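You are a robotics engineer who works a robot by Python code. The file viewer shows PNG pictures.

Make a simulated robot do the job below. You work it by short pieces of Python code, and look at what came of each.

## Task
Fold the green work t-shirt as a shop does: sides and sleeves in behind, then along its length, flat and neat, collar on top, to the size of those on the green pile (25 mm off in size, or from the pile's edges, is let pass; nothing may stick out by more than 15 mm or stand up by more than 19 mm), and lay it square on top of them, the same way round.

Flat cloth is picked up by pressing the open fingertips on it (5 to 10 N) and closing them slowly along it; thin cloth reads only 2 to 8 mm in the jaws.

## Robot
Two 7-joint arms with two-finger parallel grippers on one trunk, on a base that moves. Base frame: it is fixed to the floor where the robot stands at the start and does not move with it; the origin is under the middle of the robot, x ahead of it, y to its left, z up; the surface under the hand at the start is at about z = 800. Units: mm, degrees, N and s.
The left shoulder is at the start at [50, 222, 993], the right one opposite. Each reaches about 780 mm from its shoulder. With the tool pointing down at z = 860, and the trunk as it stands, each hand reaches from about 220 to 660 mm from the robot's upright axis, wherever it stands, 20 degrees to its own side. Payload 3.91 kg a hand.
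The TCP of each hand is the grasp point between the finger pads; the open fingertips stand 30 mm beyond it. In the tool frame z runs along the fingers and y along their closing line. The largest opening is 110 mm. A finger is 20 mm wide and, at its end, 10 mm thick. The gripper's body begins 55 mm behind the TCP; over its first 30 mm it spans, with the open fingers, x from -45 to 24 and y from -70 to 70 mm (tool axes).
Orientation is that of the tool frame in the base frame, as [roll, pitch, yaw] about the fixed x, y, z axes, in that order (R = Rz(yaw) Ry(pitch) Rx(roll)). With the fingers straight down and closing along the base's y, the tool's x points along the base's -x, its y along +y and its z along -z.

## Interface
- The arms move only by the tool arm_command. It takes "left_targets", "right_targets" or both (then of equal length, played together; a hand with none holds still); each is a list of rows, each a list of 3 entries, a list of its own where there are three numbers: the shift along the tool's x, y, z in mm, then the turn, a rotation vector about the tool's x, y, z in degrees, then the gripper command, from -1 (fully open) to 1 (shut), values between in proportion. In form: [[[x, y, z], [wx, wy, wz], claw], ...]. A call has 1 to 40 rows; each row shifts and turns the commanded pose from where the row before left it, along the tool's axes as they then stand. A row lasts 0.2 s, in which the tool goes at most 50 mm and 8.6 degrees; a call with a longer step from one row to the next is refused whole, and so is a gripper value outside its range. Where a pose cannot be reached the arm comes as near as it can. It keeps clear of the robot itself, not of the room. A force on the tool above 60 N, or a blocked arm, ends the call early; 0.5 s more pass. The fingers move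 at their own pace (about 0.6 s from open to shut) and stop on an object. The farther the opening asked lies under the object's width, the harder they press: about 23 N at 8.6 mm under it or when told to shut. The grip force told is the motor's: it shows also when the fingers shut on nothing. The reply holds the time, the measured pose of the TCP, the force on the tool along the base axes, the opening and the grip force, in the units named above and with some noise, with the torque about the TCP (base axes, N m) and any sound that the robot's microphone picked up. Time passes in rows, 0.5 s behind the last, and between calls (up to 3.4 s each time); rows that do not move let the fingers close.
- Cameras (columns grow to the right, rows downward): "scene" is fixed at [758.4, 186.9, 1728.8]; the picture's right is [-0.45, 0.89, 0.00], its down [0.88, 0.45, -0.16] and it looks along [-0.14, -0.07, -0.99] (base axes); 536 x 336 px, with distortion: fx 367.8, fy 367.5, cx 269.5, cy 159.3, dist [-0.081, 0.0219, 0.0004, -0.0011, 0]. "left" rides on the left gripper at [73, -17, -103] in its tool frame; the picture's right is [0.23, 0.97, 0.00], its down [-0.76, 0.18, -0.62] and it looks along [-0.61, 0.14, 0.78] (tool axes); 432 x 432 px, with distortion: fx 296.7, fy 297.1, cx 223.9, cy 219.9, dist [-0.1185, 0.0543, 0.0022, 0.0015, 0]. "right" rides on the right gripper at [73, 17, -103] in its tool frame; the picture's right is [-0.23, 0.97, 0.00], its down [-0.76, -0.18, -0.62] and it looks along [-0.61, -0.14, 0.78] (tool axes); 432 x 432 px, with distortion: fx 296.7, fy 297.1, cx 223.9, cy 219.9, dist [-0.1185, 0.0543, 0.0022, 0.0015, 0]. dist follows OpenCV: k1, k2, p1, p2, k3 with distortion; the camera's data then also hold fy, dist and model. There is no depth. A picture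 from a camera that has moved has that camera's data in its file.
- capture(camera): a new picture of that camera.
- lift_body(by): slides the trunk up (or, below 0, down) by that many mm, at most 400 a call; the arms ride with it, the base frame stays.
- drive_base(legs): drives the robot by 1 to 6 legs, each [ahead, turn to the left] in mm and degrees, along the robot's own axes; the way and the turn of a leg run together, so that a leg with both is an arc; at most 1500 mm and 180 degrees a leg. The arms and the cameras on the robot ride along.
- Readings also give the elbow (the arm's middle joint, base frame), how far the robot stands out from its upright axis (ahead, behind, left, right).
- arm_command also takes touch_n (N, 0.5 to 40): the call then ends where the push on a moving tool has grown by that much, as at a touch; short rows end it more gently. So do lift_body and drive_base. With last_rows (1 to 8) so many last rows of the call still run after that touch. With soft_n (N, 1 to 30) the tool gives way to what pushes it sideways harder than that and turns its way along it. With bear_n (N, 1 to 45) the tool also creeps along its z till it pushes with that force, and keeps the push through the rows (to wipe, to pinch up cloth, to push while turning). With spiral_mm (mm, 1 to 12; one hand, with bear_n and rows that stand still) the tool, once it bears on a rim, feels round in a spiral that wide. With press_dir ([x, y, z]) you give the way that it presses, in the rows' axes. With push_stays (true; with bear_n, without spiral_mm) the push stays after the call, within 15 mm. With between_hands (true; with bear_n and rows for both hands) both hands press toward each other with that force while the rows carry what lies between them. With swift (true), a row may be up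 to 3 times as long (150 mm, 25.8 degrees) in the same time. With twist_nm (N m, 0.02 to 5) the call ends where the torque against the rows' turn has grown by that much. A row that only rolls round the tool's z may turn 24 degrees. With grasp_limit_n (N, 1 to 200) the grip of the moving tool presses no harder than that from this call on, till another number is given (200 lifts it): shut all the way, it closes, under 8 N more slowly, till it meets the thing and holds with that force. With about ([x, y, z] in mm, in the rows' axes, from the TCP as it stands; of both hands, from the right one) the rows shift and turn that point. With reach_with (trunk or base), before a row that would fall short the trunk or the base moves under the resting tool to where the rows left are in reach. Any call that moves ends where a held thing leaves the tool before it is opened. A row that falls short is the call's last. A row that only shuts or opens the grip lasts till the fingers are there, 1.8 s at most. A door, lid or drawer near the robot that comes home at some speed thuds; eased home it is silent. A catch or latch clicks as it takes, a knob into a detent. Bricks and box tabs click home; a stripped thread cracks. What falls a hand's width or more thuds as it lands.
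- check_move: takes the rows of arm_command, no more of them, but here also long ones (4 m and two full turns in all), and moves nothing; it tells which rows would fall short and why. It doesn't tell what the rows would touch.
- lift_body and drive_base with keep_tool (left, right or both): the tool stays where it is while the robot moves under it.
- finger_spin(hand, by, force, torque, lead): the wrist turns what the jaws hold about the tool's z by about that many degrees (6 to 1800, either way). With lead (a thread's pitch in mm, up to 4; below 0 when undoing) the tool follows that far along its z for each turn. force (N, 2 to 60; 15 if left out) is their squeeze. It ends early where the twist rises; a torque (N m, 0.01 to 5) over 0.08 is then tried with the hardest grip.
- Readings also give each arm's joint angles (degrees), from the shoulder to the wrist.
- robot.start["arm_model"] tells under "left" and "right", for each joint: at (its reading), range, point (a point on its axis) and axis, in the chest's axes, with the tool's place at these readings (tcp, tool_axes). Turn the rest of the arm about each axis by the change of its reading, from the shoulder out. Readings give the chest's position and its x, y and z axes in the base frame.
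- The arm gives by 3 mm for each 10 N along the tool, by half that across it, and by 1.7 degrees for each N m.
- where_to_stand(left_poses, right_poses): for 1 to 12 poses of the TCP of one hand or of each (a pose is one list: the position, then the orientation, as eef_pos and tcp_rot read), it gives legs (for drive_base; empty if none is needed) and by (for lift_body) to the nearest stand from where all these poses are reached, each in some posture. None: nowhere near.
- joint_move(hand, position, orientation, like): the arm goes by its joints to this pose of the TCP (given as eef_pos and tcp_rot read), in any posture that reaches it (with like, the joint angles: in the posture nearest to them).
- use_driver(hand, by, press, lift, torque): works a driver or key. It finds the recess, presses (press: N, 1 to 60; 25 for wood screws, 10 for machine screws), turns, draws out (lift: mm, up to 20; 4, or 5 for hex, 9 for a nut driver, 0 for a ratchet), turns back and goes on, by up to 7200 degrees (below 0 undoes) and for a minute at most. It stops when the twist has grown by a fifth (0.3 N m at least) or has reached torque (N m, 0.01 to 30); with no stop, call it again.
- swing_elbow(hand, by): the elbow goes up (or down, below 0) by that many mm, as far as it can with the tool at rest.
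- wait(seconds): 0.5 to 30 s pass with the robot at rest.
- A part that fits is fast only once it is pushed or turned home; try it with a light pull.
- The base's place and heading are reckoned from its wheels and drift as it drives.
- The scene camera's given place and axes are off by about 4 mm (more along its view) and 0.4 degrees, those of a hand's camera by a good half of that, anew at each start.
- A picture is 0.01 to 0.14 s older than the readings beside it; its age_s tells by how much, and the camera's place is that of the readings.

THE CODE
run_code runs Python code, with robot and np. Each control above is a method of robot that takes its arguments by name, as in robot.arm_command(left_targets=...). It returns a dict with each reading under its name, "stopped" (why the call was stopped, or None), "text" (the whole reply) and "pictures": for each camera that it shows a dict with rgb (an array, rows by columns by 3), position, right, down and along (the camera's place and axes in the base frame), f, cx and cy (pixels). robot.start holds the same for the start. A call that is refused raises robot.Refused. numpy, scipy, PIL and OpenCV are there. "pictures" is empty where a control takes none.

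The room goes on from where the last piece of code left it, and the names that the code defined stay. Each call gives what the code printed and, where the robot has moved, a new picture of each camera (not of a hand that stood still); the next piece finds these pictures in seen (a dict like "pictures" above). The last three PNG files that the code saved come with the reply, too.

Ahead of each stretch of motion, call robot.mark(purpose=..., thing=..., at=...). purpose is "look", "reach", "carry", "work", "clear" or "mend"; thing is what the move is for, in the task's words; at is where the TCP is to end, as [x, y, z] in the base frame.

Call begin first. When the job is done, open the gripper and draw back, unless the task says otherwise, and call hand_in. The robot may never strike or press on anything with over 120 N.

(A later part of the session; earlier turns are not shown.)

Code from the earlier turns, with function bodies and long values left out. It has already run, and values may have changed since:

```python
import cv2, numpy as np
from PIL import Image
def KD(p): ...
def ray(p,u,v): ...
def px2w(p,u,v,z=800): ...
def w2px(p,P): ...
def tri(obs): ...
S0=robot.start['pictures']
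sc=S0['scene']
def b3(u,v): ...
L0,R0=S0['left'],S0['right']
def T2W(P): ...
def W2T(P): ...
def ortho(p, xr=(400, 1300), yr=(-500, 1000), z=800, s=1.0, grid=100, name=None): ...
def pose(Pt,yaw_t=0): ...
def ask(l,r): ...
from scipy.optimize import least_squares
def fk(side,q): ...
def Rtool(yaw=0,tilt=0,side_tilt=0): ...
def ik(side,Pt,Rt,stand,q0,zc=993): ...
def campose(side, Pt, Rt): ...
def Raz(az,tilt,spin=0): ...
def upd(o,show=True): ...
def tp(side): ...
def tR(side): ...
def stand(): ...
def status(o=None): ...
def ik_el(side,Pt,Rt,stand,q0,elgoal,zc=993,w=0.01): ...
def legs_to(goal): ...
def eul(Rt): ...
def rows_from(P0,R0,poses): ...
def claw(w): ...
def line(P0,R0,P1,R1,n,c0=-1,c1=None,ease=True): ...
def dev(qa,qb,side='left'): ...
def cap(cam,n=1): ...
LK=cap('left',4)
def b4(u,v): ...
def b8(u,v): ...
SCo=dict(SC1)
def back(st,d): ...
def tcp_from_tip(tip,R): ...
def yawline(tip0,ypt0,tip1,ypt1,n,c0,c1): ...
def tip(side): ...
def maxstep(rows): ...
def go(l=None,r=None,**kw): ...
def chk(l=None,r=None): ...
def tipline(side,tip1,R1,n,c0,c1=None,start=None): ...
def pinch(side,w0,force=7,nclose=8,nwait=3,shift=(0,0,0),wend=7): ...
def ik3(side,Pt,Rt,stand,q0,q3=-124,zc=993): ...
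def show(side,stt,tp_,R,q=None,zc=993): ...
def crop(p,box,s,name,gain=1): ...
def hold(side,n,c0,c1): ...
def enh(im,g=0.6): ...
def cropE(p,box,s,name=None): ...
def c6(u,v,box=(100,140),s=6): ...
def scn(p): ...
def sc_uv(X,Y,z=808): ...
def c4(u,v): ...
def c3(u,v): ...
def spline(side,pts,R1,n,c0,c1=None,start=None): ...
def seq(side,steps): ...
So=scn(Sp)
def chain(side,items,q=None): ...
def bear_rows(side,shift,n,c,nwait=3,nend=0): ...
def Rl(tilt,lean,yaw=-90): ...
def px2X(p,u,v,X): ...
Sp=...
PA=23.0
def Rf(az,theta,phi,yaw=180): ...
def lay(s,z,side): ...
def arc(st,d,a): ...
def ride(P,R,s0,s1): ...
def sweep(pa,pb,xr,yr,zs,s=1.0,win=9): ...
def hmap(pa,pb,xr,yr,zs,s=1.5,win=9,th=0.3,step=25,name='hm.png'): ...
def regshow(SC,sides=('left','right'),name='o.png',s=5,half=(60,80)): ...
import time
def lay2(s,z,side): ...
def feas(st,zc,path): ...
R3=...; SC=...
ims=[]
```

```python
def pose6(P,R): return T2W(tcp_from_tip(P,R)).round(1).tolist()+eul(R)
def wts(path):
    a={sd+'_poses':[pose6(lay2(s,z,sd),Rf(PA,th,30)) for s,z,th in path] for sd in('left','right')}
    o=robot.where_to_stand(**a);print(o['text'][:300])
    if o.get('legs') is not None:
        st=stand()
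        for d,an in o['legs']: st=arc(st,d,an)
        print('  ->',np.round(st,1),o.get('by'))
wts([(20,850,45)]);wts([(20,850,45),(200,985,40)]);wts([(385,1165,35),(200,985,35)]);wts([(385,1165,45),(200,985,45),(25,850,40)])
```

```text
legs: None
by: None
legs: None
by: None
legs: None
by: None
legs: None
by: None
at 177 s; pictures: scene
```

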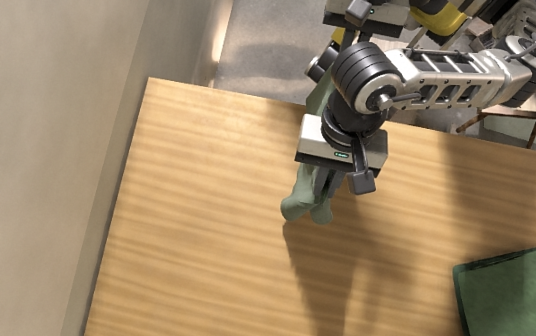

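```python
def wts1(**a):
    o=robot.where_to_stand(**a)
    if o.get('legs') is not None:
        st=stand()
        for d,an in o['legs']: st=arc(st,d,an)
        print('  ->',np.round(st,1),o.get('by'),o['legs'])
    else: print('  None')
for th in(45,30,15,0):
    print('left end',th);wts1(left_poses=[pose6(lay2(25,850,'left'),Rf(PA,th,30))])
print('right end');wts1(right_poses=[pose6(lay2(25,850,'right'),Rf(PA,45,30))])
print('left start');wts1(left_poses=[pose6(lay2(385,1165,'left'),Rf(PA,30,30))])
print('right start');wts1(right_poses=[pose6(lay2(385,1165,'right'),Rf(PA,30,30))])
for X in(1000,1050,1100,1130,1160,1190):
    print('probe',X);wts1(left_poses=[pose6([X,500,900],Rf(0,0,60))])
```

```text
left end 45
  -> [355.9 173.7 -31.6] -200.0 [[0.0, 18.4], [237.2, 0.0], [0.0, -18.4]]
left end 30
  -> [355.9 173.7 -31.6] -200.0 [[0.0, 18.4], [237.2, 0.0], [0.0, -18.4]]
left end 15
  -> [355.9 173.7 -31.6] -200.0 [[0.0, 18.4], [237.2, 0.0], [0.0, -18.4]]
left end 0
  -> [355.9 173.7 -31.6] -200.0 [[0.0, 18.4], [237.2, 0.0], [0.0, -18.4]]
right end
  -> [188.8 188.6  58.4] 0.0 [[75.0, 0.0], [0.0, 90.0]]
left start
  -> [ 842.3 1107.5 -121.6] 0.0 [[0.0, 82.4], [1135.0, 0.0], [0.0, -172.4]]
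right start
  -> [ 778.1 1146.9  -31.6] 0.0 [[0.0, 86.2], [1127.5, 0.0], [0.0, -86.2]]
probe 1000
  -> [252.7 149.3 -31.6] 0.0 [[150.0, 0.0]]
probe 1050
  -> [316.6 110.  -31.6] -200.0 [[225.0, 0.0]]
probe 1100
  -> [355.9 173.7 -31.6] -200.0 [[0.0, 18.4], [237.2, 0.0], [0.0, -18.4]]
probe 1130
  -> [355.9 173.7 -31.6] -200.0 [[0.0, 18.4], [237.2, 0.0], [0.0, -18.4]]
probe 1160
  -> [355.9 173.7 -31.6] -200.0 [[0.0, 18.4], [237.2, 0.0], [0.0, -18.4]]
probe 1190
  -> [355.9 173.7 -31.6] -200.0 [[0.0, 18.4], [237.2, 0.0], [0.0, -18.4]]
at 177 s; pictures: scene
```

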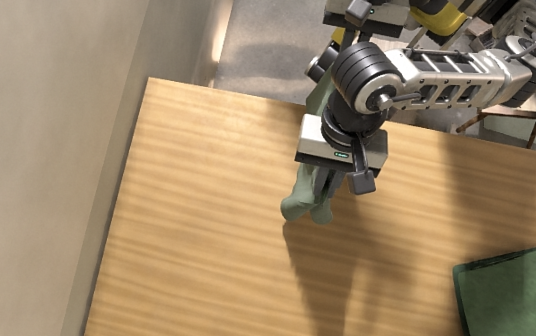

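```python
for X,Y in((1150,650),(1130,750),(1100,800),(1050,850),(1000,850),(950,850)):
    print('probe',X,Y);wts1(left_poses=[pose6([X,Y,900],Raz(10,60,180))])
for X,Y in((900,450),(850,500),(800,600),(900,550)):
    print('probe R',X,Y);wts1(right_poses=[pose6([X,Y,900],Raz(20,50,180))])
```

```text
probe 1150 650
  -> [355.9 173.7 -31.6] -200.0 [[0.0, 18.4], [237.2, 0.0], [0.0, -18.4]]
probe 1130 750
  -> [ 842.3 1107.5  -61.6] 0.0 [[0.0, 82.4], [1135.0, 0.0], [0.0, -112.4]]
probe 1100 800
  -> [ 778.1 1146.9  -61.6] 0.0 [[0.0, 86.2], [1127.5, 0.0], [0.0, -116.2]]
probe 1050 850
  -> [ 778.1 1146.9  -46.6] 0.0 [[0.0, 86.2], [1127.5, 0.0], [0.0, -101.2]]
probe 1000 850
  -> [ 778.1 1146.9  -61.6] 0.0 [[0.0, 86.2], [1127.5, 0.0], [0.0, -116.2]]
probe 950 850
  -> [355.9 173.7 -31.6] -200.0 [[0.0, 18.4], [237.2, 0.0], [0.0, -18.4]]
probe R 900 450
  -> [188.8 188.6  58.4] 0.0 [[75.0, 0.0], [0.0, 90.0]]
probe R 850 500
  -> [188.8 188.6  58.4] 0.0 [[75.0, 0.0], [0.0, 90.0]]
probe R 800 600
  -> [188.8 188.6  58.4] 0.0 [[75.0, 0.0], [0.0, 90.0]]
probe R 900 550
  -> [252.7 149.3  58.4] 0.0 [[150.0, 0.0], [0.0, 90.0]]
at 177 s; pictures: scene
```

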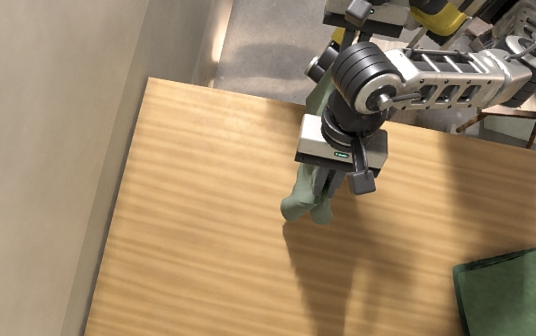

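```python
R3=cap('right',8);L3=cap('left',8);SC=cap('scene',8)
def gam(im,g=0.6): return ((im/255.)**g*255).astype(np.uint8)
def crop(p,box,s,g=0.7):
    im=p['rgb'][box[1]:box[3],box[0]:box[2]]
    return gam(np.array(Image.fromarray(im).resize((im.shape[1]*s,im.shape[0]*s),Image.LANCZOS)),g)
Image.fromarray(crop(R3,(0,200,200,300),8)).save('h.png')
ims=[crop(p,(380,70,500,160),7) for p in(sc,SCo,Sp,So)]
Image.fromarray(np.vstack([np.hstack(ims[:2]),np.hstack(ims[2:])])).save('o.png')
Image.fromarray(np.hstack([gam(p['rgb']) for p in(S0['left'],S0['right'],L0,R0)])).save('o2.png')
print(W2T(R3['position']),W2T(S0['left']['position']))
```

```text
[ 509.88267368   20.56378087 1318.4       ] [ 326.53680281  216.3912346  1194.3       ]
at 177 s; pictures: h.png, o.png, o2.png
```

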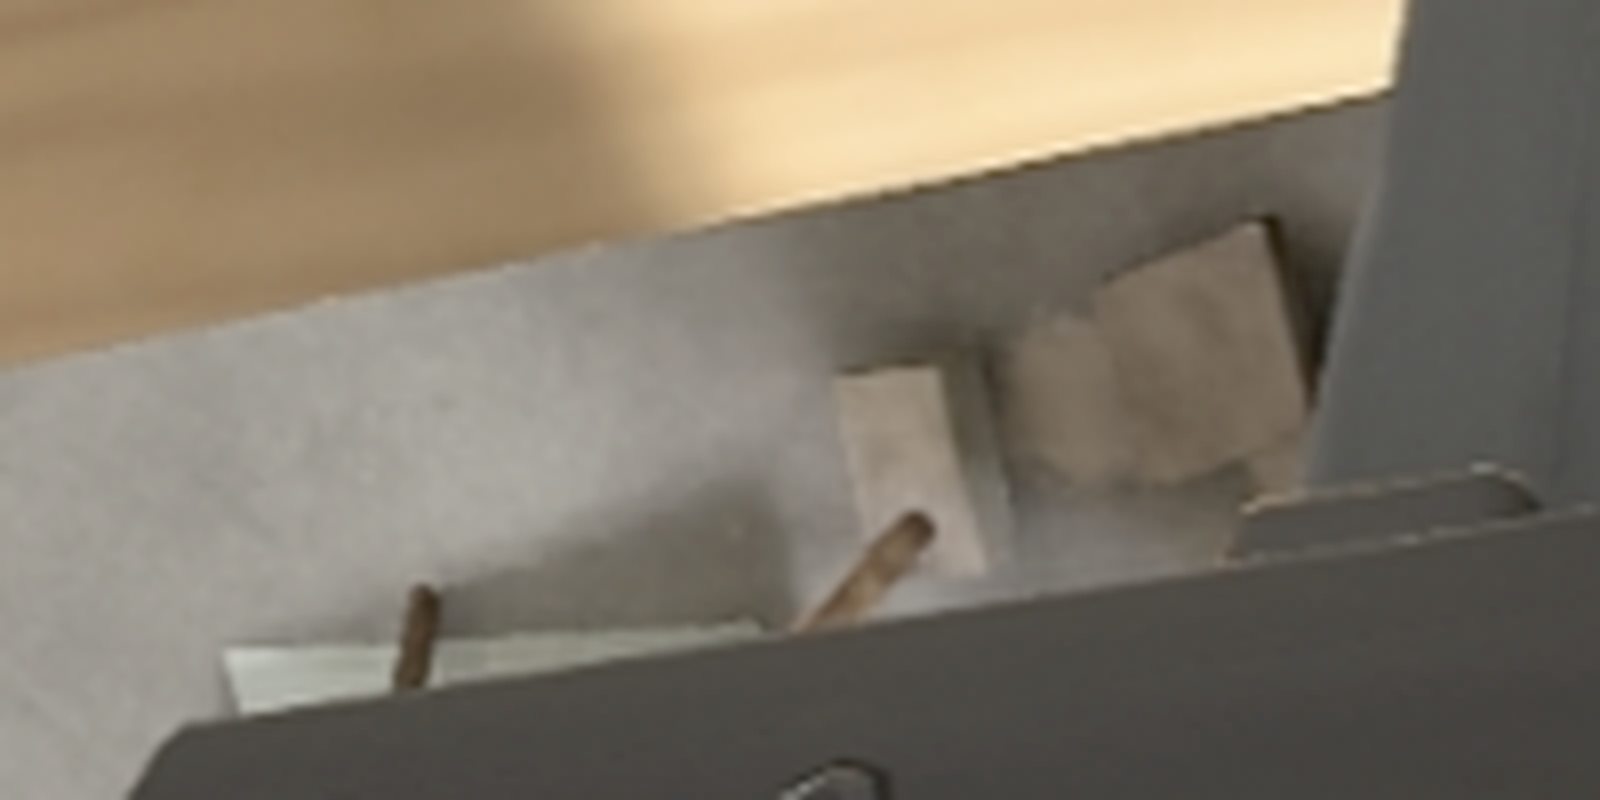

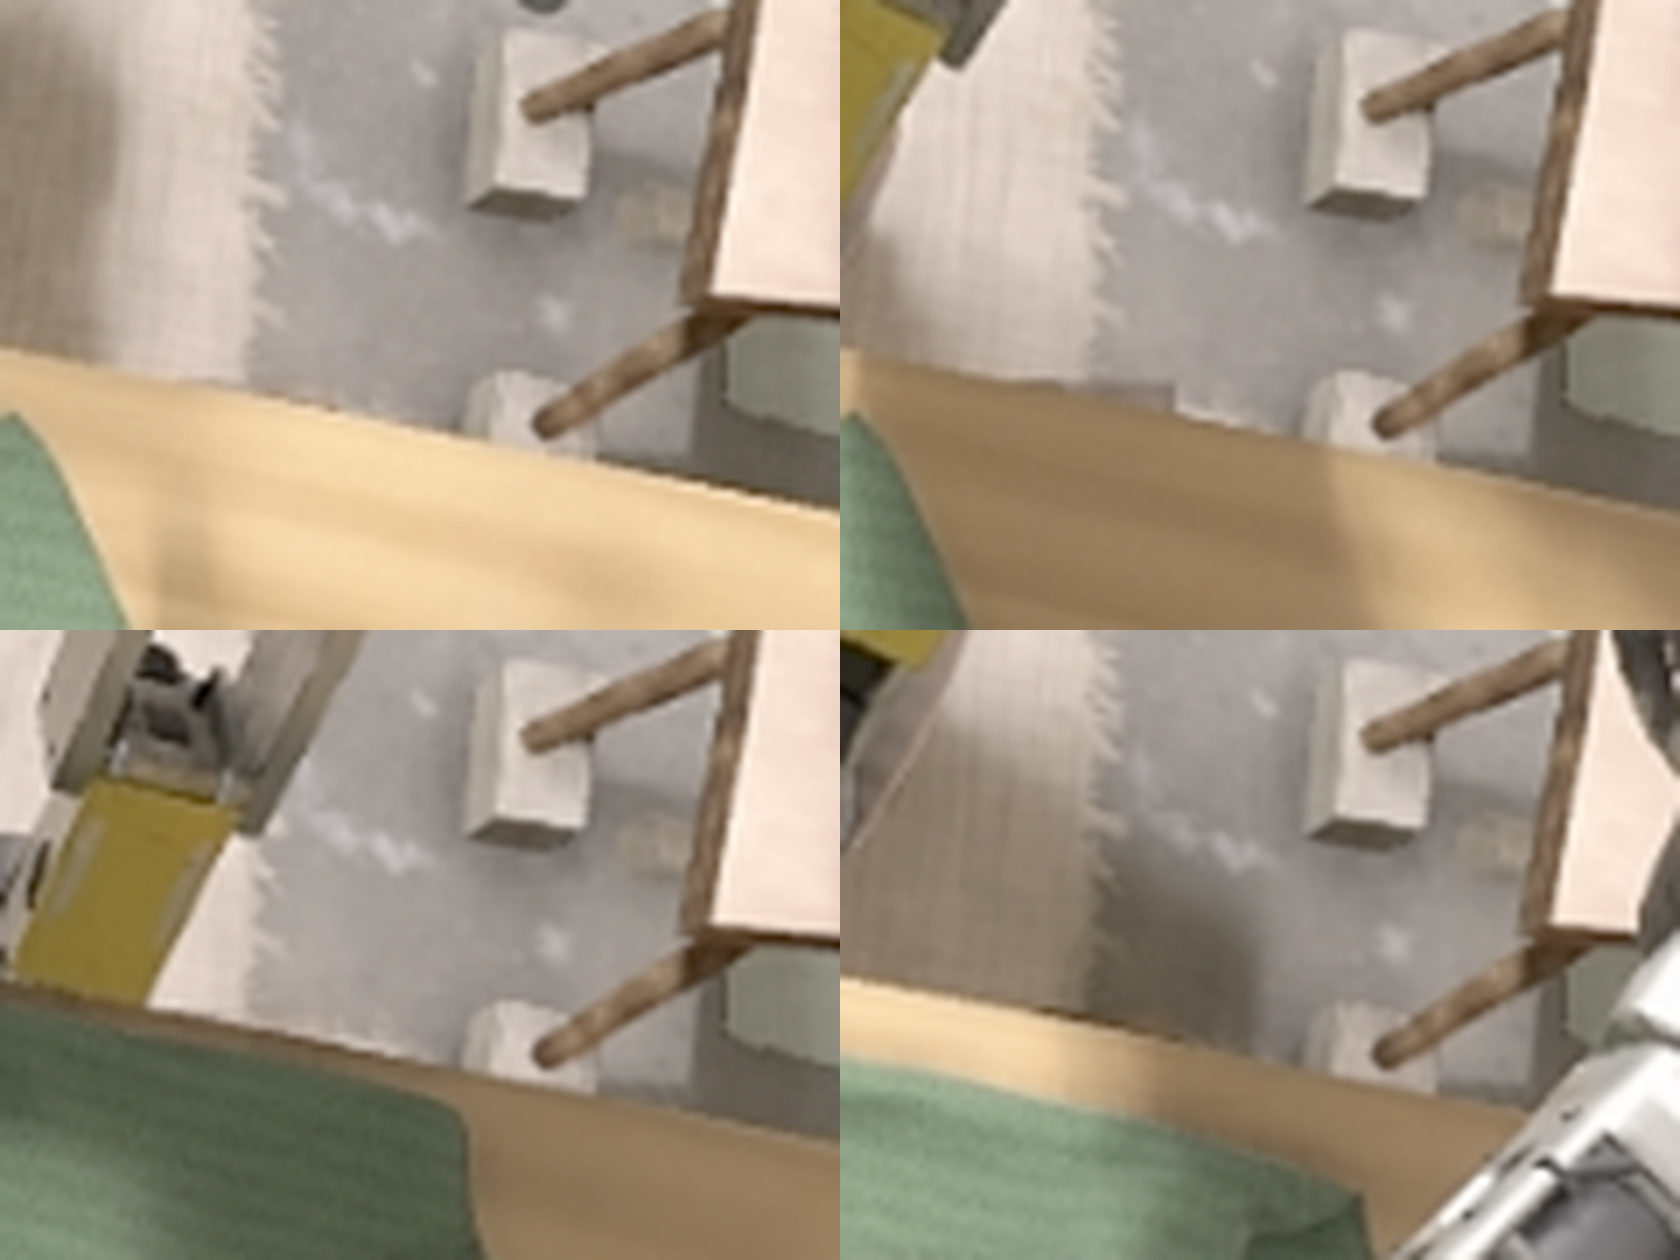

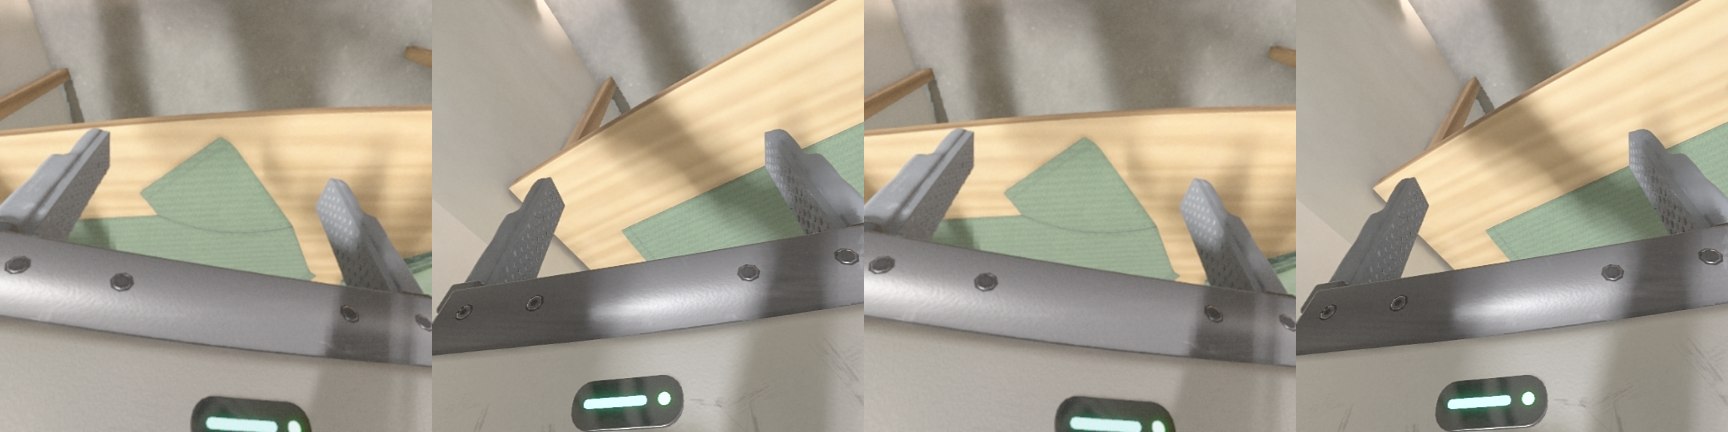

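```python
def wq(**a):
    o=robot.where_to_stand(**a)
    if o.get('legs') is None: return None
    st=stand()
    for d,an in o['legs']: st=arc(st,d,an)
    return tuple(np.round(st).astype(int).tolist())+(o.get('by'),)
found={}
t0=time.time()
for az in(30,45,60,75,90,110):
    row=[]
    for d in(1000,1060,1120,1180):
        P=np.array([125+d*np.cos(np.radians(az)),228+d*np.sin(np.radians(az)),1060])
        r=wq(left_poses=[pose6(P,Raz(az-10,85,180))]);row.append(r)
    print(az,row)
print(time.time()-t0)
# wheel place
for (u,v) in((304,81),(297,100),(311,102)):
    print(W2T(px2w(Sp,u,v,115)).round())
```

```text
30 [(356, 174, -32, -200.0), (356, 174, -32, -200.0), (778, 1147, -92, 0.0), (778, 1147, -92, 0.0)]
45 [(189, 189, -32, 0.0), (778, 1147, -92, 100.0), (778, 1147, -92, -100.0), (778, 1147, -92, 100.0)]
60 [(778, 1147, 58, 0.0), (778, 1147, -122, -100.0), (778, 1147, 28, -100.0), (778, 1147, 28, -100.0)]
75 [(-67, 346, -17, 0.0), (-66, 1491, -92, 0.0), (-66, 1491, -62, 0.0), (-66, 1491, -62, 0.0)]
90 [(-131, 385, -32, 0.0), (-194, 424, -17, 0.0), (-194, 424, -17, 0.0), (101, 1476, -62, 100.0)]
110 [(-131, 385, -32, 0.0), (-194, 424, -32, 0.0), (-194, 424, -17, 0.0), (-194, 424, -2, 0.0)]
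4.88102912902832
[132.   6. 115.]
[229. -10. 115.]
[226.  55. 115.]
at 177 s; pictures: scene
```

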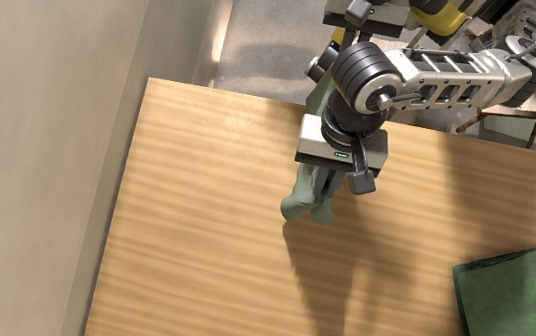

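```python
t0=time.time()
for zc in(1073,1150):
  for h in(28,20,12,4):
    path=[(375,1160,60),(370,1155,75),(365,1150,90),(365,1150,105),(280,1070,70),(200,985,45),(200,985,65),(120,915,45)]
    a=feas((365,250,h),zc,path);print(zc,h,a[0],a[1])
for zc in(1073,):
  for h in(4,-2,-8,-14):
    path=[(280,1070,70),(200,985,45),(200,985,65),(120,915,45),(120,915,60),(28,850,45),(10,850,45),(10,850,55)]
    a=feas((365,250,h),zc,path);print(zc,h,a[0],a[1])
print(time.time()-t0)
```

```text
1073 28 [39. 29. 22. 18. 19. 21. 27. 40.] [19.  0.  0. 12.  0.  0.  0.  0.]
1073 20 [23. 13.  6.  4.  0.  0.  4. 16.] [58. 34. 20. 35.  0.  0.  0.  0.]
1073 12 [11.  1.  0.  0.  0.  0.  0.  0.] [98. 77. 66. 75.  0.  0.  0.  0.]
1073 4 [4. 0. 0. 1. 0. 0. 0. 0.] [138. 121. 111. 118.  43.  11.   0.   0.]
1150 28 [19. 12.  9.  9. 13. 20. 32. 45.] [ 9.  0.  0. 13.  0.  0.  0.  0.]
1150 20 [ 1.  0.  0.  0.  0.  0.  9. 22.] [50. 28. 19. 39.  0.  0.  0.  0.]
1150 12 [0. 0. 0. 0. 0. 0. 0. 0.] [93. 74. 65. 77.  0.  0.  0.  0.]
1150 4 [0. 0. 0. 0. 0. 0. 0. 0.] [136. 119. 111. 119.  42.  10.   0.   0.]
1073 4 [ 0.  0.  0.  0.  0.  4. 11. 23.] [43. 11.  0.  0.  0.  0.  0.  0.]
1073 -2 [0. 0. 0. 0. 0. 0. 0. 6.] [76. 41. 14.  0.  0.  0.  0.  0.]
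1073 -8 [0. 0. 0. 0. 0. 0. 0. 0.] [109.  72.  47.  14.   0.   0.   0.   0.]
1073 -14 [0. 0. 0. 0. 0. 0. 0. 0.] [141. 102.  80.  44.  27.   0.   0.   0.]
8.203822374343872
at 177 s; pictures: none, as the robot has not moved
```

```python
for zc in(1073,1130):
  for h in(28,25,22):
    path=[(365,1140,80),(365,1140,90),(385,1140,80),(385,1140,90),(280,1060,70),(200,985,50),(160,950,45),(120,915,45)]
    a=feas((378,264,h),zc,path);print(zc,h,a[0],a[1])
  for h in(6,2,-2,-6):
    path=[(200,985,50),(160,950,45),(120,915,45),(28,850,45),(10,850,45),(10,850,55)]
    a=feas((378,264,h),zc,path);print(zc,h,a[0],a[1])
st=(378,264,25)
for sd in('left','right'):
    P,R=ride(tip(sd),tR(sd),stand(),st)
    chain(sd,[(st,1130,(P+[0,0,57]).round().tolist(),R),(st,1130,lay2(370,1150,sd).round().tolist(),Rf(PA,85,30)),(st,1130,lay2(280,1060,sd).round().tolist(),Rf(PA,70,30)),(st,1130,lay2(160,950,sd).round().tolist(),Rf(PA,45,30)),((378,264,-2),1130,lay2(160,950,sd).round().tolist(),Rf(PA,45,30)),((378,264,-2),1130,lay2(28,850,sd).round().tolist(),Rf(PA,45,30))])
```

```text
1073 28 [13. 10. 13.  9.  6. 12. 18. 30.] [0. 0. 0. 0. 0. 0. 0. 0.]
1073 25 [ 7.  4.  7.  3.  0.  3.  9. 21.] [0. 0. 2. 0. 0. 0. 0. 0.]
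1073 22 [ 1.  0.  1.  0.  0.  0.  0. 12.] [ 0.  0. 18. 14.  0.  0.  0.  0.]
1073 6 [ 0.  0.  0.  2. 10. 21.] [0. 0. 0. 0. 0. 0.]
1073 2 [ 0.  0.  0.  0.  0. 10.] [0. 0. 0. 0. 0. 0.]
1073 -2 [0. 0. 0. 0. 0. 0.] [19.  0.  0.  0.  0.  0.]
1073 -6 [0. 0. 0. 0. 0. 0.] [40. 17.  0.  0.  0.  0.]
1130 28 [ 1.  0.  0.  0.  2. 11. 19. 34.] [0. 0. 0. 0. 0. 0. 0. 0.]
1130 25 [ 0.  0.  0.  0.  0.  2. 10. 24.] [0. 0. 0. 0. 0. 0. 0. 0.]
1130 22 [ 0.  0.  0.  0.  0.  0.  2. 16.] [ 0.  2. 15. 15.  0.  0.  0.  0.]
1130 6 [ 0.  0.  0. 11. 18. 31.] [0. 0. 0. 0. 0. 0.]
1130 2 [ 0.  0.  0.  0.  6. 20.] [0. 0. 0. 0. 0. 0.]
1130 -2 [0. 0. 0. 0. 0. 9.] [19.  0.  0.  0.  0.  0.]
1130 -6 [0. 0. 0. 0. 0. 0.] [40. 17.  0.  0.  0.  0.]
  l [378 264  25] 1130 [869.0, 648.0, 1224.0] [ 130.    5. -112.   42.  102.  -94. -120.] 0.0 [ 539.  593. 1314.]
  l [378 264  25] 1130 [895.0, 873.0, 1150.0] [ 106.    7. -130.   39.   42.  -80. -169.] 0.0 [ 582.  629. 1199.]
  l [378 264  25] 1130 [930.0, 790.0, 1060.0] [  95.   -2. -112.   29.   39.  -84. -165.] 0.0 [ 611.  584. 1148.]
  l [378 264  25] 1130 [977.0, 680.0, 950.0] [  87.  -19. -112.    8.   57.  -72. -158.] 10.6 [ 626.  500. 1107.]
  l [378 264  -2] 1130 [977.0, 680.0, 950.0] [  86.    7. -109.    5.   58.  -87. -159.] 66.9 [ 733.  491. 1103.]
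  l [378 264  -2] 1130 [1028.0, 558.0, 850.0] [  82.    9. -112.   35.   54.  -86. -131.] 0.0 [ 729.  500. 1079.]
  r [378 264  25] 1130 [750.0, 482.0, 1224.0] [ 152.   12. -112.   87.  -48.   68.   36.] 0.0 [ 669.  106. 1386.]
  r [378 264  25] 1130 [707.0, 793.0, 1150.0] [  98.  -15.  -92.   63. -161.   21.  168.] 0.0 [ 729.  291. 1167.]
  r [378 264  25] 1130 [742.0, 711.0, 1060.0] [ 104.   -1. -107.   84. -156.   24.  169.] 0.0 [ 769.  230. 1197.]
  r [378 264  25] 1130 [789.0, 600.0, 950.0] [ 102.   12. -112.   97. -132.   33.  131.] 0.0 [ 799.  168. 1183.]
  r [378 264  -2] 1130 [789.0, 600.0, 950.0] [  90.  -20. -100.   68. -104.   31.   86.] 0.0 [ 697.  151. 1128.]
  r [378 264  -2] 1130 [841.0, 479.0, 850.0] [  85.   -2. -112.   77. -102.   16.   77.] 0.0 [ 716.   56. 1095.]
at 177 s; pictures: none, as the robot has not moved
```

```python
goal=(375,262,24)
def f(x):
    st=arc(arc(stand(),45,x[0]),x[1],x[2]);return np.array(st)-goal
x=least_squares(f,[30,210,25]).x;legs=[[45,round(x[0],1)],[round(x[1],1),round(x[2],1)]];print(legs)
robot.mark(purpose='carry',thing='green t-shirt, to the green pile',at=T2W([700,765,1160]).round().tolist())
o=upd(robot.drive_base(legs=legs));print(o['text'][-400:])
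print(tip('left').round(1),tip('right').round(1))
SC=cap('scene',6);L4=cap('left',4);R4=cap('right',4)
a=ortho(L4,(600,1150),(350,950),z=829,s=1.4,grid=50);b=ortho(R4,(600,1150),(350,950),z=829,s=1.4,grid=50)
Image.fromarray(np.hstack([a,b])).save('h.png')
im=ortho(scn(SC),(400,1100),(0,750),z=829,s=1.4,grid=50,name='o.png')
```

```text
[[45, np.float64(32.5)], [np.float64(213.7), np.float64(23.1)]]
stopped: stopped in leg 2: the robot was blocked (the scanner: something stands in the base's way); the commanded pose is now the measured one t 181.7
  left [ 779.8  410.9 1192.9] F [ 1.6 -0.8 -1. ] w 7.8 gf 14.4 elb [ 473.  481. 1236.] q [ 124.    6.  -96.   41.   87. -100. -120.]
  right [ 613.4  293.1 1193.7] F [-1.4  0.3 -0.8] w 7.8 gf 21.7 elb [ 473.  -33. 1289.] q [138.  15. -94.  86. -64.  80.  43.]
  stand [197.  222.5   5.8] chest [129.4, 267.4, 1073.1]
k travel left (down, up): [-315.0, 167.0]
robot x, y, heading: [127.1, 268.6, 22.0]
stands out: [620.0, 290.0, 300.0, 340.0]
chest position: [129.4, 267.4, 1073.1]
chest axes: [[0.9276, 0.3737, -0.0001], [-0.3737, 0.9276, 0.0], [0.0001, 0.0001, 1.0]]
stops so far: 1
stopped in leg 2: the robot was blocked (the scanner: something stands in the base's way); the commanded pose is now the measured one
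[ 791.9  419.5 1166.8] [ 625.2  301.7 1167.5]
at 182 s; pictures: scene, right, left, h.png, o.png
```

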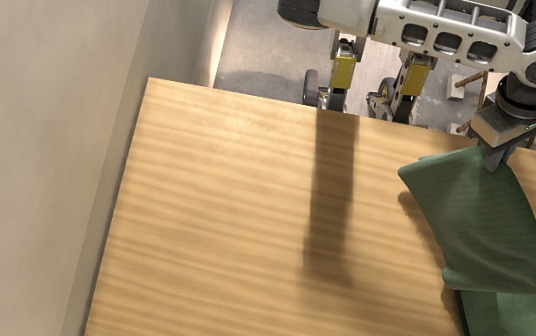

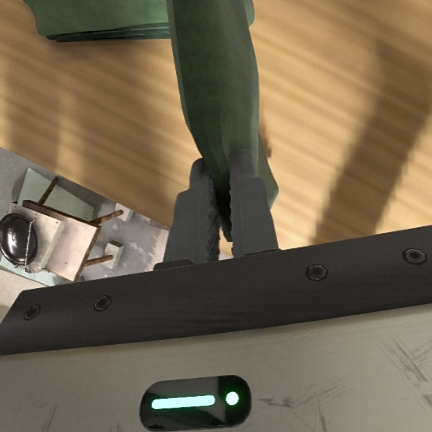

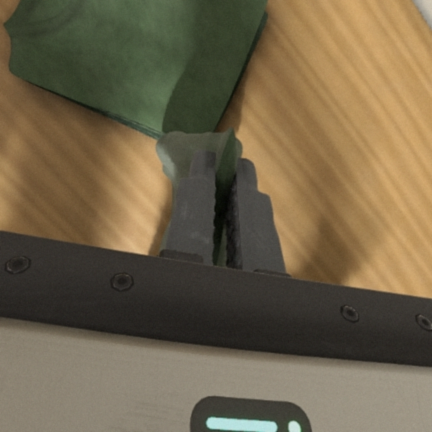

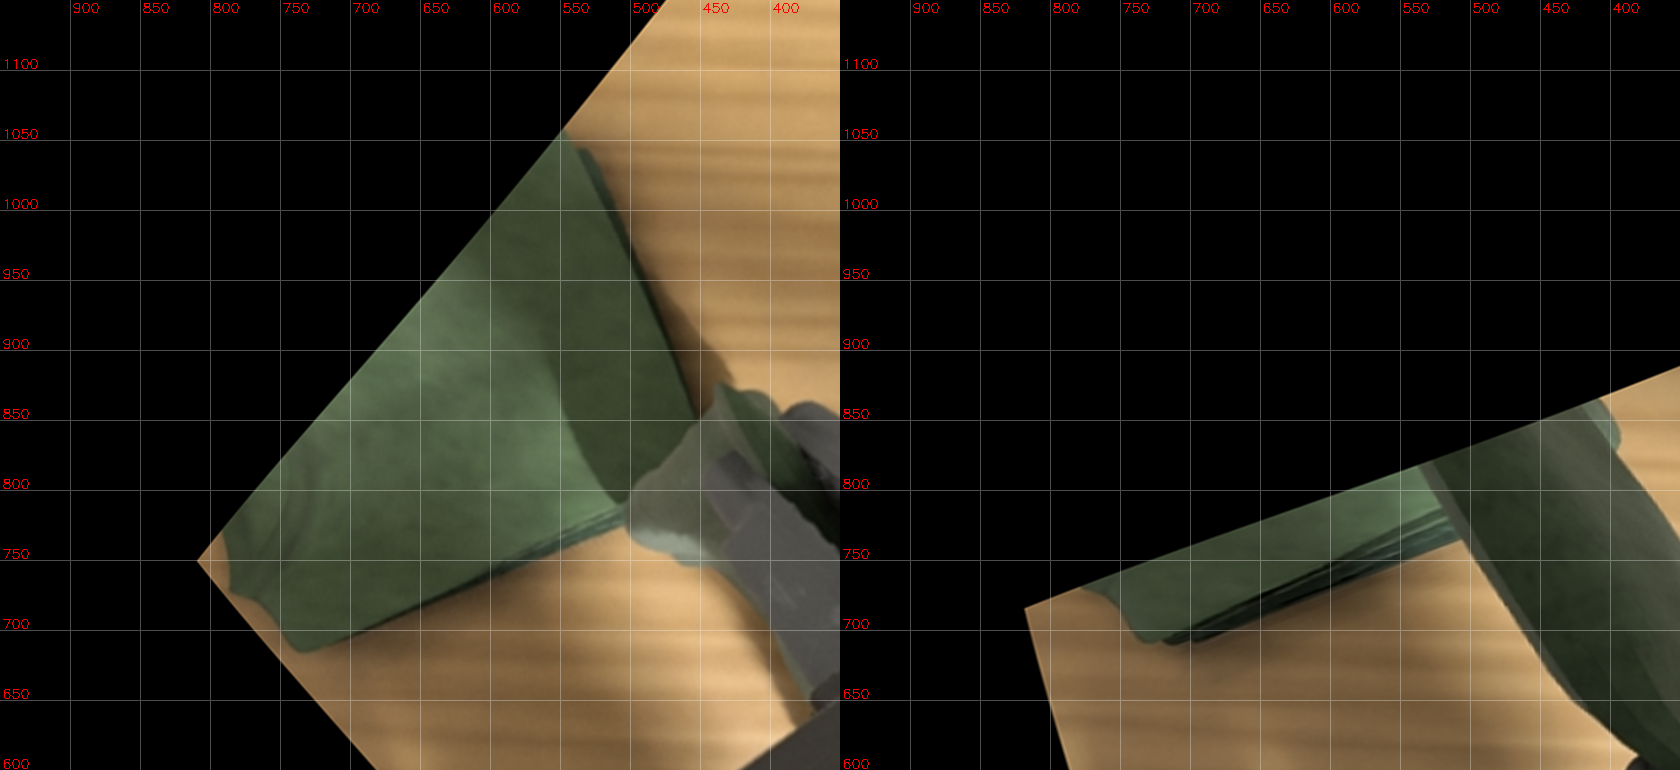

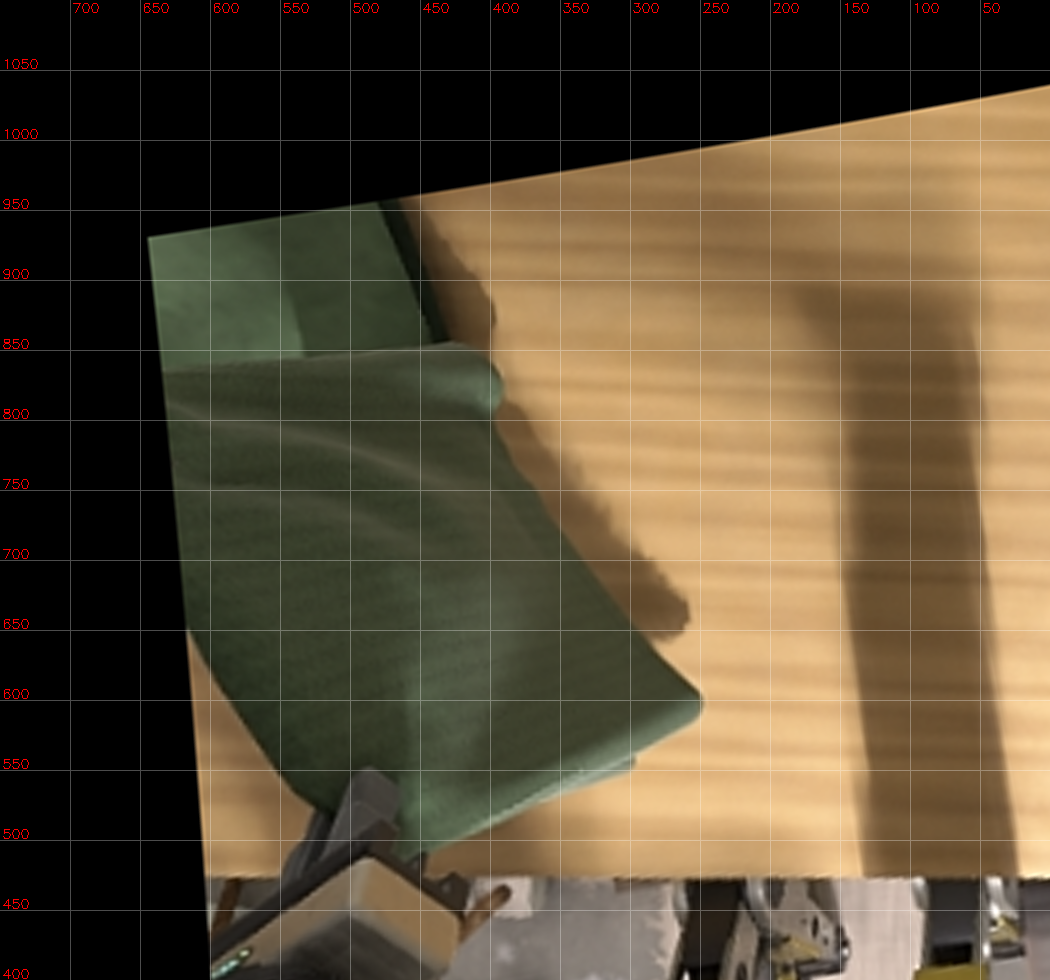

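```python
def ikbest(sd,P,R,st,zc,qs):
    best=None
    for q0 in qs:
        q,e,el=ik3(sd,tcp_from_tip(P,R),R,st,q0,q3=q0[2],zc=zc)
        if best is None or e<best[1]: best=(q,e,el)
        if e<0.3: break
    return best
QS={'left':[np.array([110,5,-112,45,60,-85,-160.]),np.array([95,5,-90,45,20,-85,-160.])],'right':[np.array([120,-10,-112,60,-100,30,120.]),np.array([100,-15,-92,60,-160,25,165.])]}
def smax(sd,st,zc,z,th):
    out=None
    for s in range(300,400,10):
        q,e,el=ikbest(sd,lay2(s,z,sd),Rf(PA,th,30),st,zc,QS[sd])
        if e<2: out=s
        elif out: break
    return out
t0=time.time()
for zc in(1073,1125):
  for h in(22,25,28,31):
    print(zc,h,[(th,smax('left',(385,214,h),zc,1120,th),smax('right',(385,214,h),zc,1120,th)) for th in(70,82,95)])
print(time.time()-t0)
```

```text
1073 22 [(70, None, 300), (82, 350, 310), (95, 390, 300)]
1073 25 [(70, None, 320), (82, None, 330), (95, None, 320)]
1073 28 [(70, None, 340), (82, None, 350), (95, None, 320)]
1073 31 [(70, None, 350), (82, None, 370), (95, None, 320)]
1125 22 [(70, 390, 300), (82, 390, 310), (95, 390, None)]
1125 25 [(70, 340, 320), (82, 390, 330), (95, 390, 300)]
1125 28 [(70, None, 340), (82, None, 350), (95, None, 310)]
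1125 31 [(70, None, 360), (82, None, 370), (95, None, 310)]
14.60506558418274
at 182 s; pictures: none, as the robot has not moved
```

```python
goal=(382,210,26.5)
def f(x):
    st=arc(arc(arc(stand(),0,x[0]),x[1],12),22,x[2]);return np.array(st)-goal
x=least_squares(f,[-17,165,25]).x;legs=[[0,round(float(x[0]),1)],[round(float(x[1]),1),12],[22,round(float(x[2]),1)]];print(legs)
robot.mark(purpose='carry',thing='green t-shirt, to the green pile',at=T2W([712,750,1150]).round().tolist())
o=upd(robot.drive_base(legs=legs));print(o['text'][-300:])
print(tip('left').round(1),tip('right').round(1))
SC=cap('scene',6);L4=cap('left',4);R4=cap('right',4)
a=ortho(L4,(600,1150),(350,950),z=829,s=1.4,grid=50);b=ortho(R4,(600,1150),(350,950),z=829,s=1.4,grid=50)
Image.fromarray(np.hstack([a,b])).save('h.png')
im=ortho(scn(SC),(400,1100),(0,750),z=829,s=1.4,grid=50,name='o.png')
```

```text
[[0, -17.9], [165.0, 12], [22, 26.6]]
stopped: stopped in leg 3: the robot was blocked (trunk on something outside, left, 0.80 m up); the commanded pose is now the measured one t 186.1
  left [ 965.2  323.5 1192.6] F [ 1.2  0.1 -0.6] w 7.8 gf 14.6 elb [ 669.  429. 1236.] q [ 124.    6.  -96.   41.   87. -100. -120.]
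  right [ 786.3  225.5 1193.5] F [-2.1  1.6 -0.9] w 7.8 gf 21.6 elb [ 609.  -83. 1288.] q [138.  15. -94.  86. -64.  80.  43.]
  stand [365.5 203.   -1. ] chest [294.7, 295.6, 1073.0]
.0, 290.0, 300.0, 340.0]
chest position: [294.7, 295.6, 1073.0]
chest axes: [[0.9652, 0.2614, 0.0002], [-0.2614, 0.9652, -0.0005], [-0.0003, 0.0004, 1.0]]
stops so far: 2
stopped in leg 3: the robot was blocked (trunk on something outside, left, 0.80 m up); the commanded pose is now the measured one
[ 978.2  330.7 1166.5] [ 799.   232.7 1167.3]
at 187 s; pictures: scene, right, left, h.png, o.png
```

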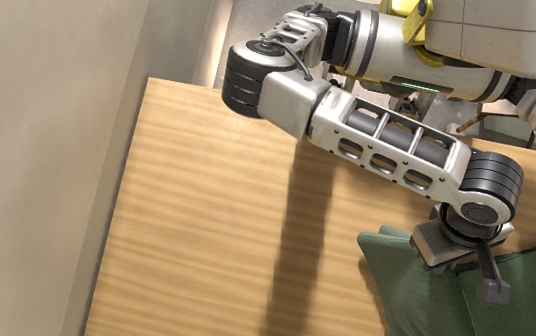

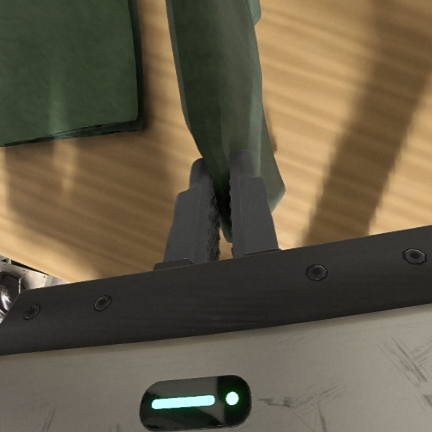

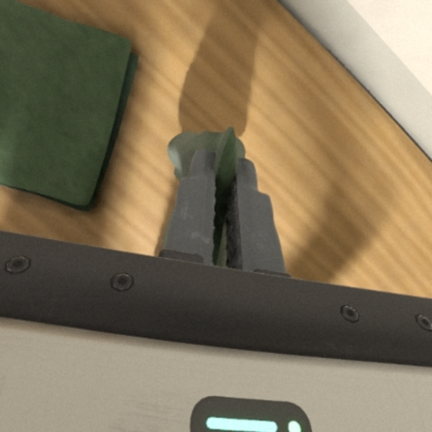

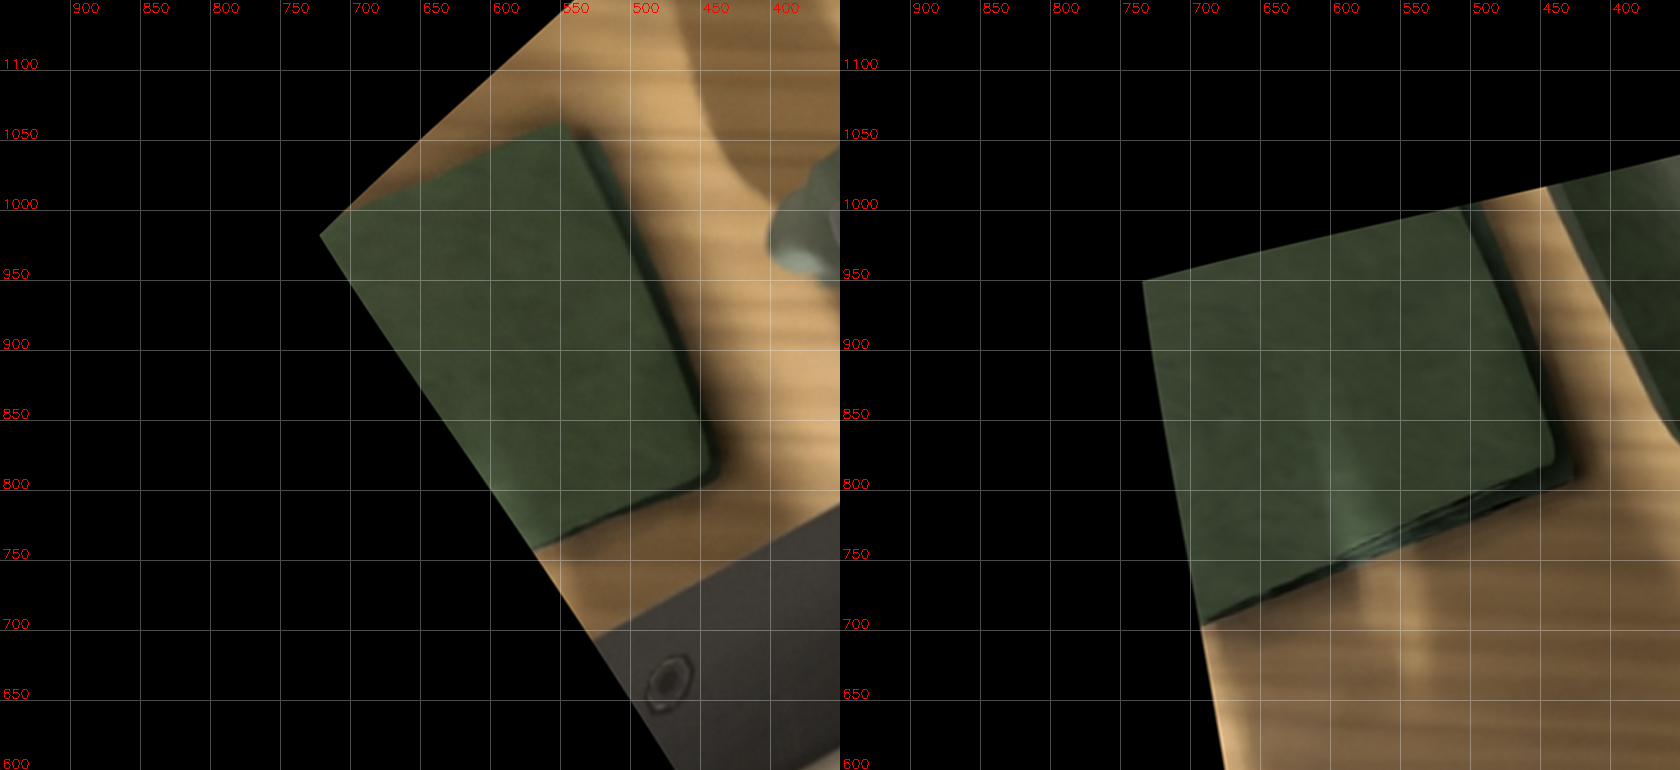

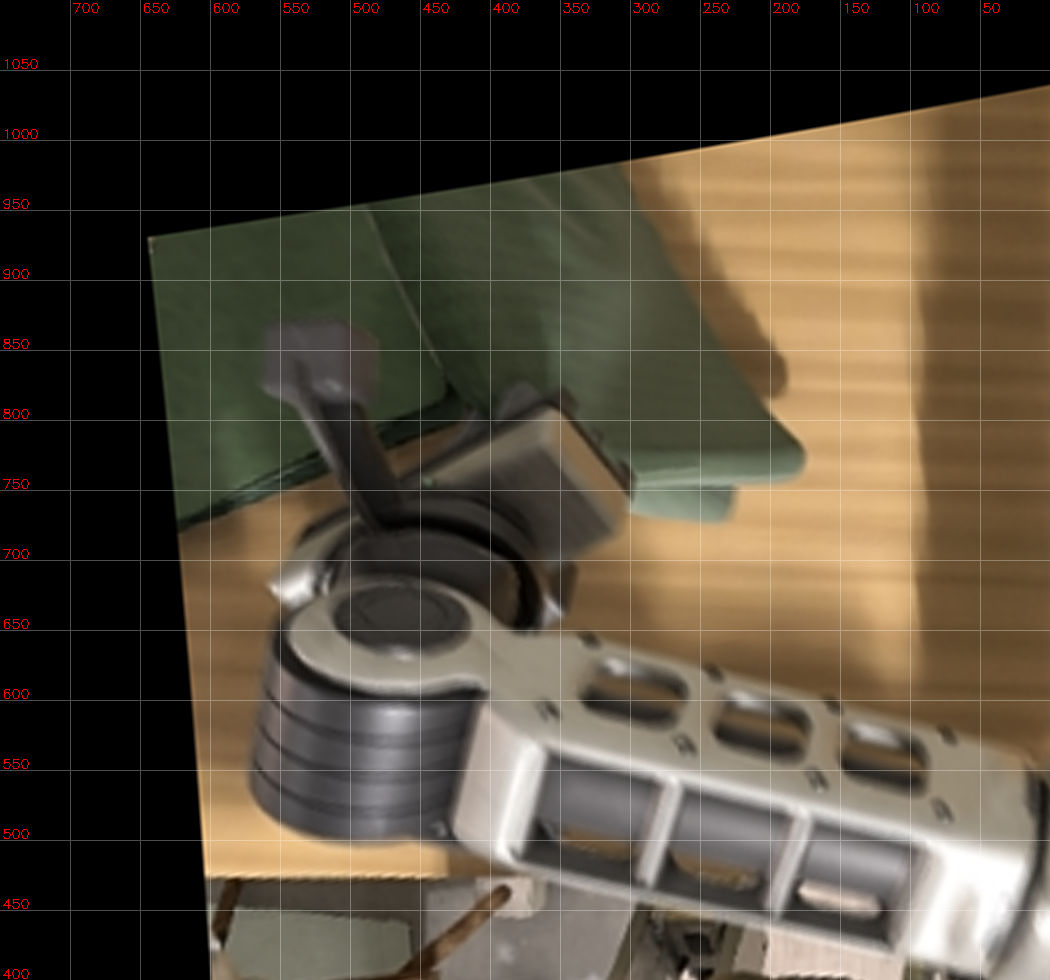

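```python
ims=[crop(p,(290,0,480,125),4,0.8) for p in(SCo,Sp,So,SC)]
Image.fromarray(np.vstack([np.hstack(ims[:2]),np.hstack(ims[2:])])).save('o.png')
Image.fromarray(crop(Sp,(320,0,470,110),10,0.7)).save('h.png')
print([k for k in robot.start.keys()])
print(robot.start['text'][:3000])
```

```text
['stopped', 'text', 'time_s', 'left_eef_pos', 'left_tcp_rot', 'left_wrist_force', 'left_moment', 'left_width', 'left_finger_force', 'left_joint angles', 'left_elbow', 'right_eef_pos', 'right_tcp_rot', 'right_wrist_force', 'right_moment', 'right_width', 'right_finger_force', 'right_joint angles', 'right_elbow', 'trunk travel left (down, up)', 'robot x, y, heading', 'stands out', 'chest position', 'chest axes', 'pictures', 'arm_model']
time_s: 0.0
left_eef_pos: [326.2, 316.7, 1090.2]
left_tcp_rot: [180.0, 0.0, -179.9]
left_wrist_force: [0.0, 0.0, 0.0]
left_moment: [0.0, 0.0, 0.0]
left_width: 110.0
left_finger_force: 0.0
left_joint angles: [-3.1, 131.4, 32.2, 99.3, 136.9, -104.0, 29.0]
left_elbow: [78.0, 438.0, 1196.0]
right_eef_pos: [465.0, -23.0, 1072.7]
right_tcp_rot: [-179.8, 0.0, 179.9]
right_wrist_force: [0.0, 0.0, 0.0]
right_moment: [0.0, 0.0, 0.0]
right_width: 110.0
right_finger_force: 0.1
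right_joint angles: [137.8, 2.0, -120.3, 57.0, -36.9, 98.0, -134.6]
right_elbow: [258.0, -215.0, 1207.0]
trunk travel left (down, up): [-235.0, 248.0]
robot x, y, heading: [2.6, -0.1, -0.1]
stands out: [510.0, 290.0, 510.0, 290.0]
chest position: [-0.0, -0.0, 992.8]
chest axes: [[1.0, 0.0, 0.0], [0.0, 1.0, 0.0], [0.0, 0.0, 1.0]]
at 187 s; pictures: o.png, h.png
```

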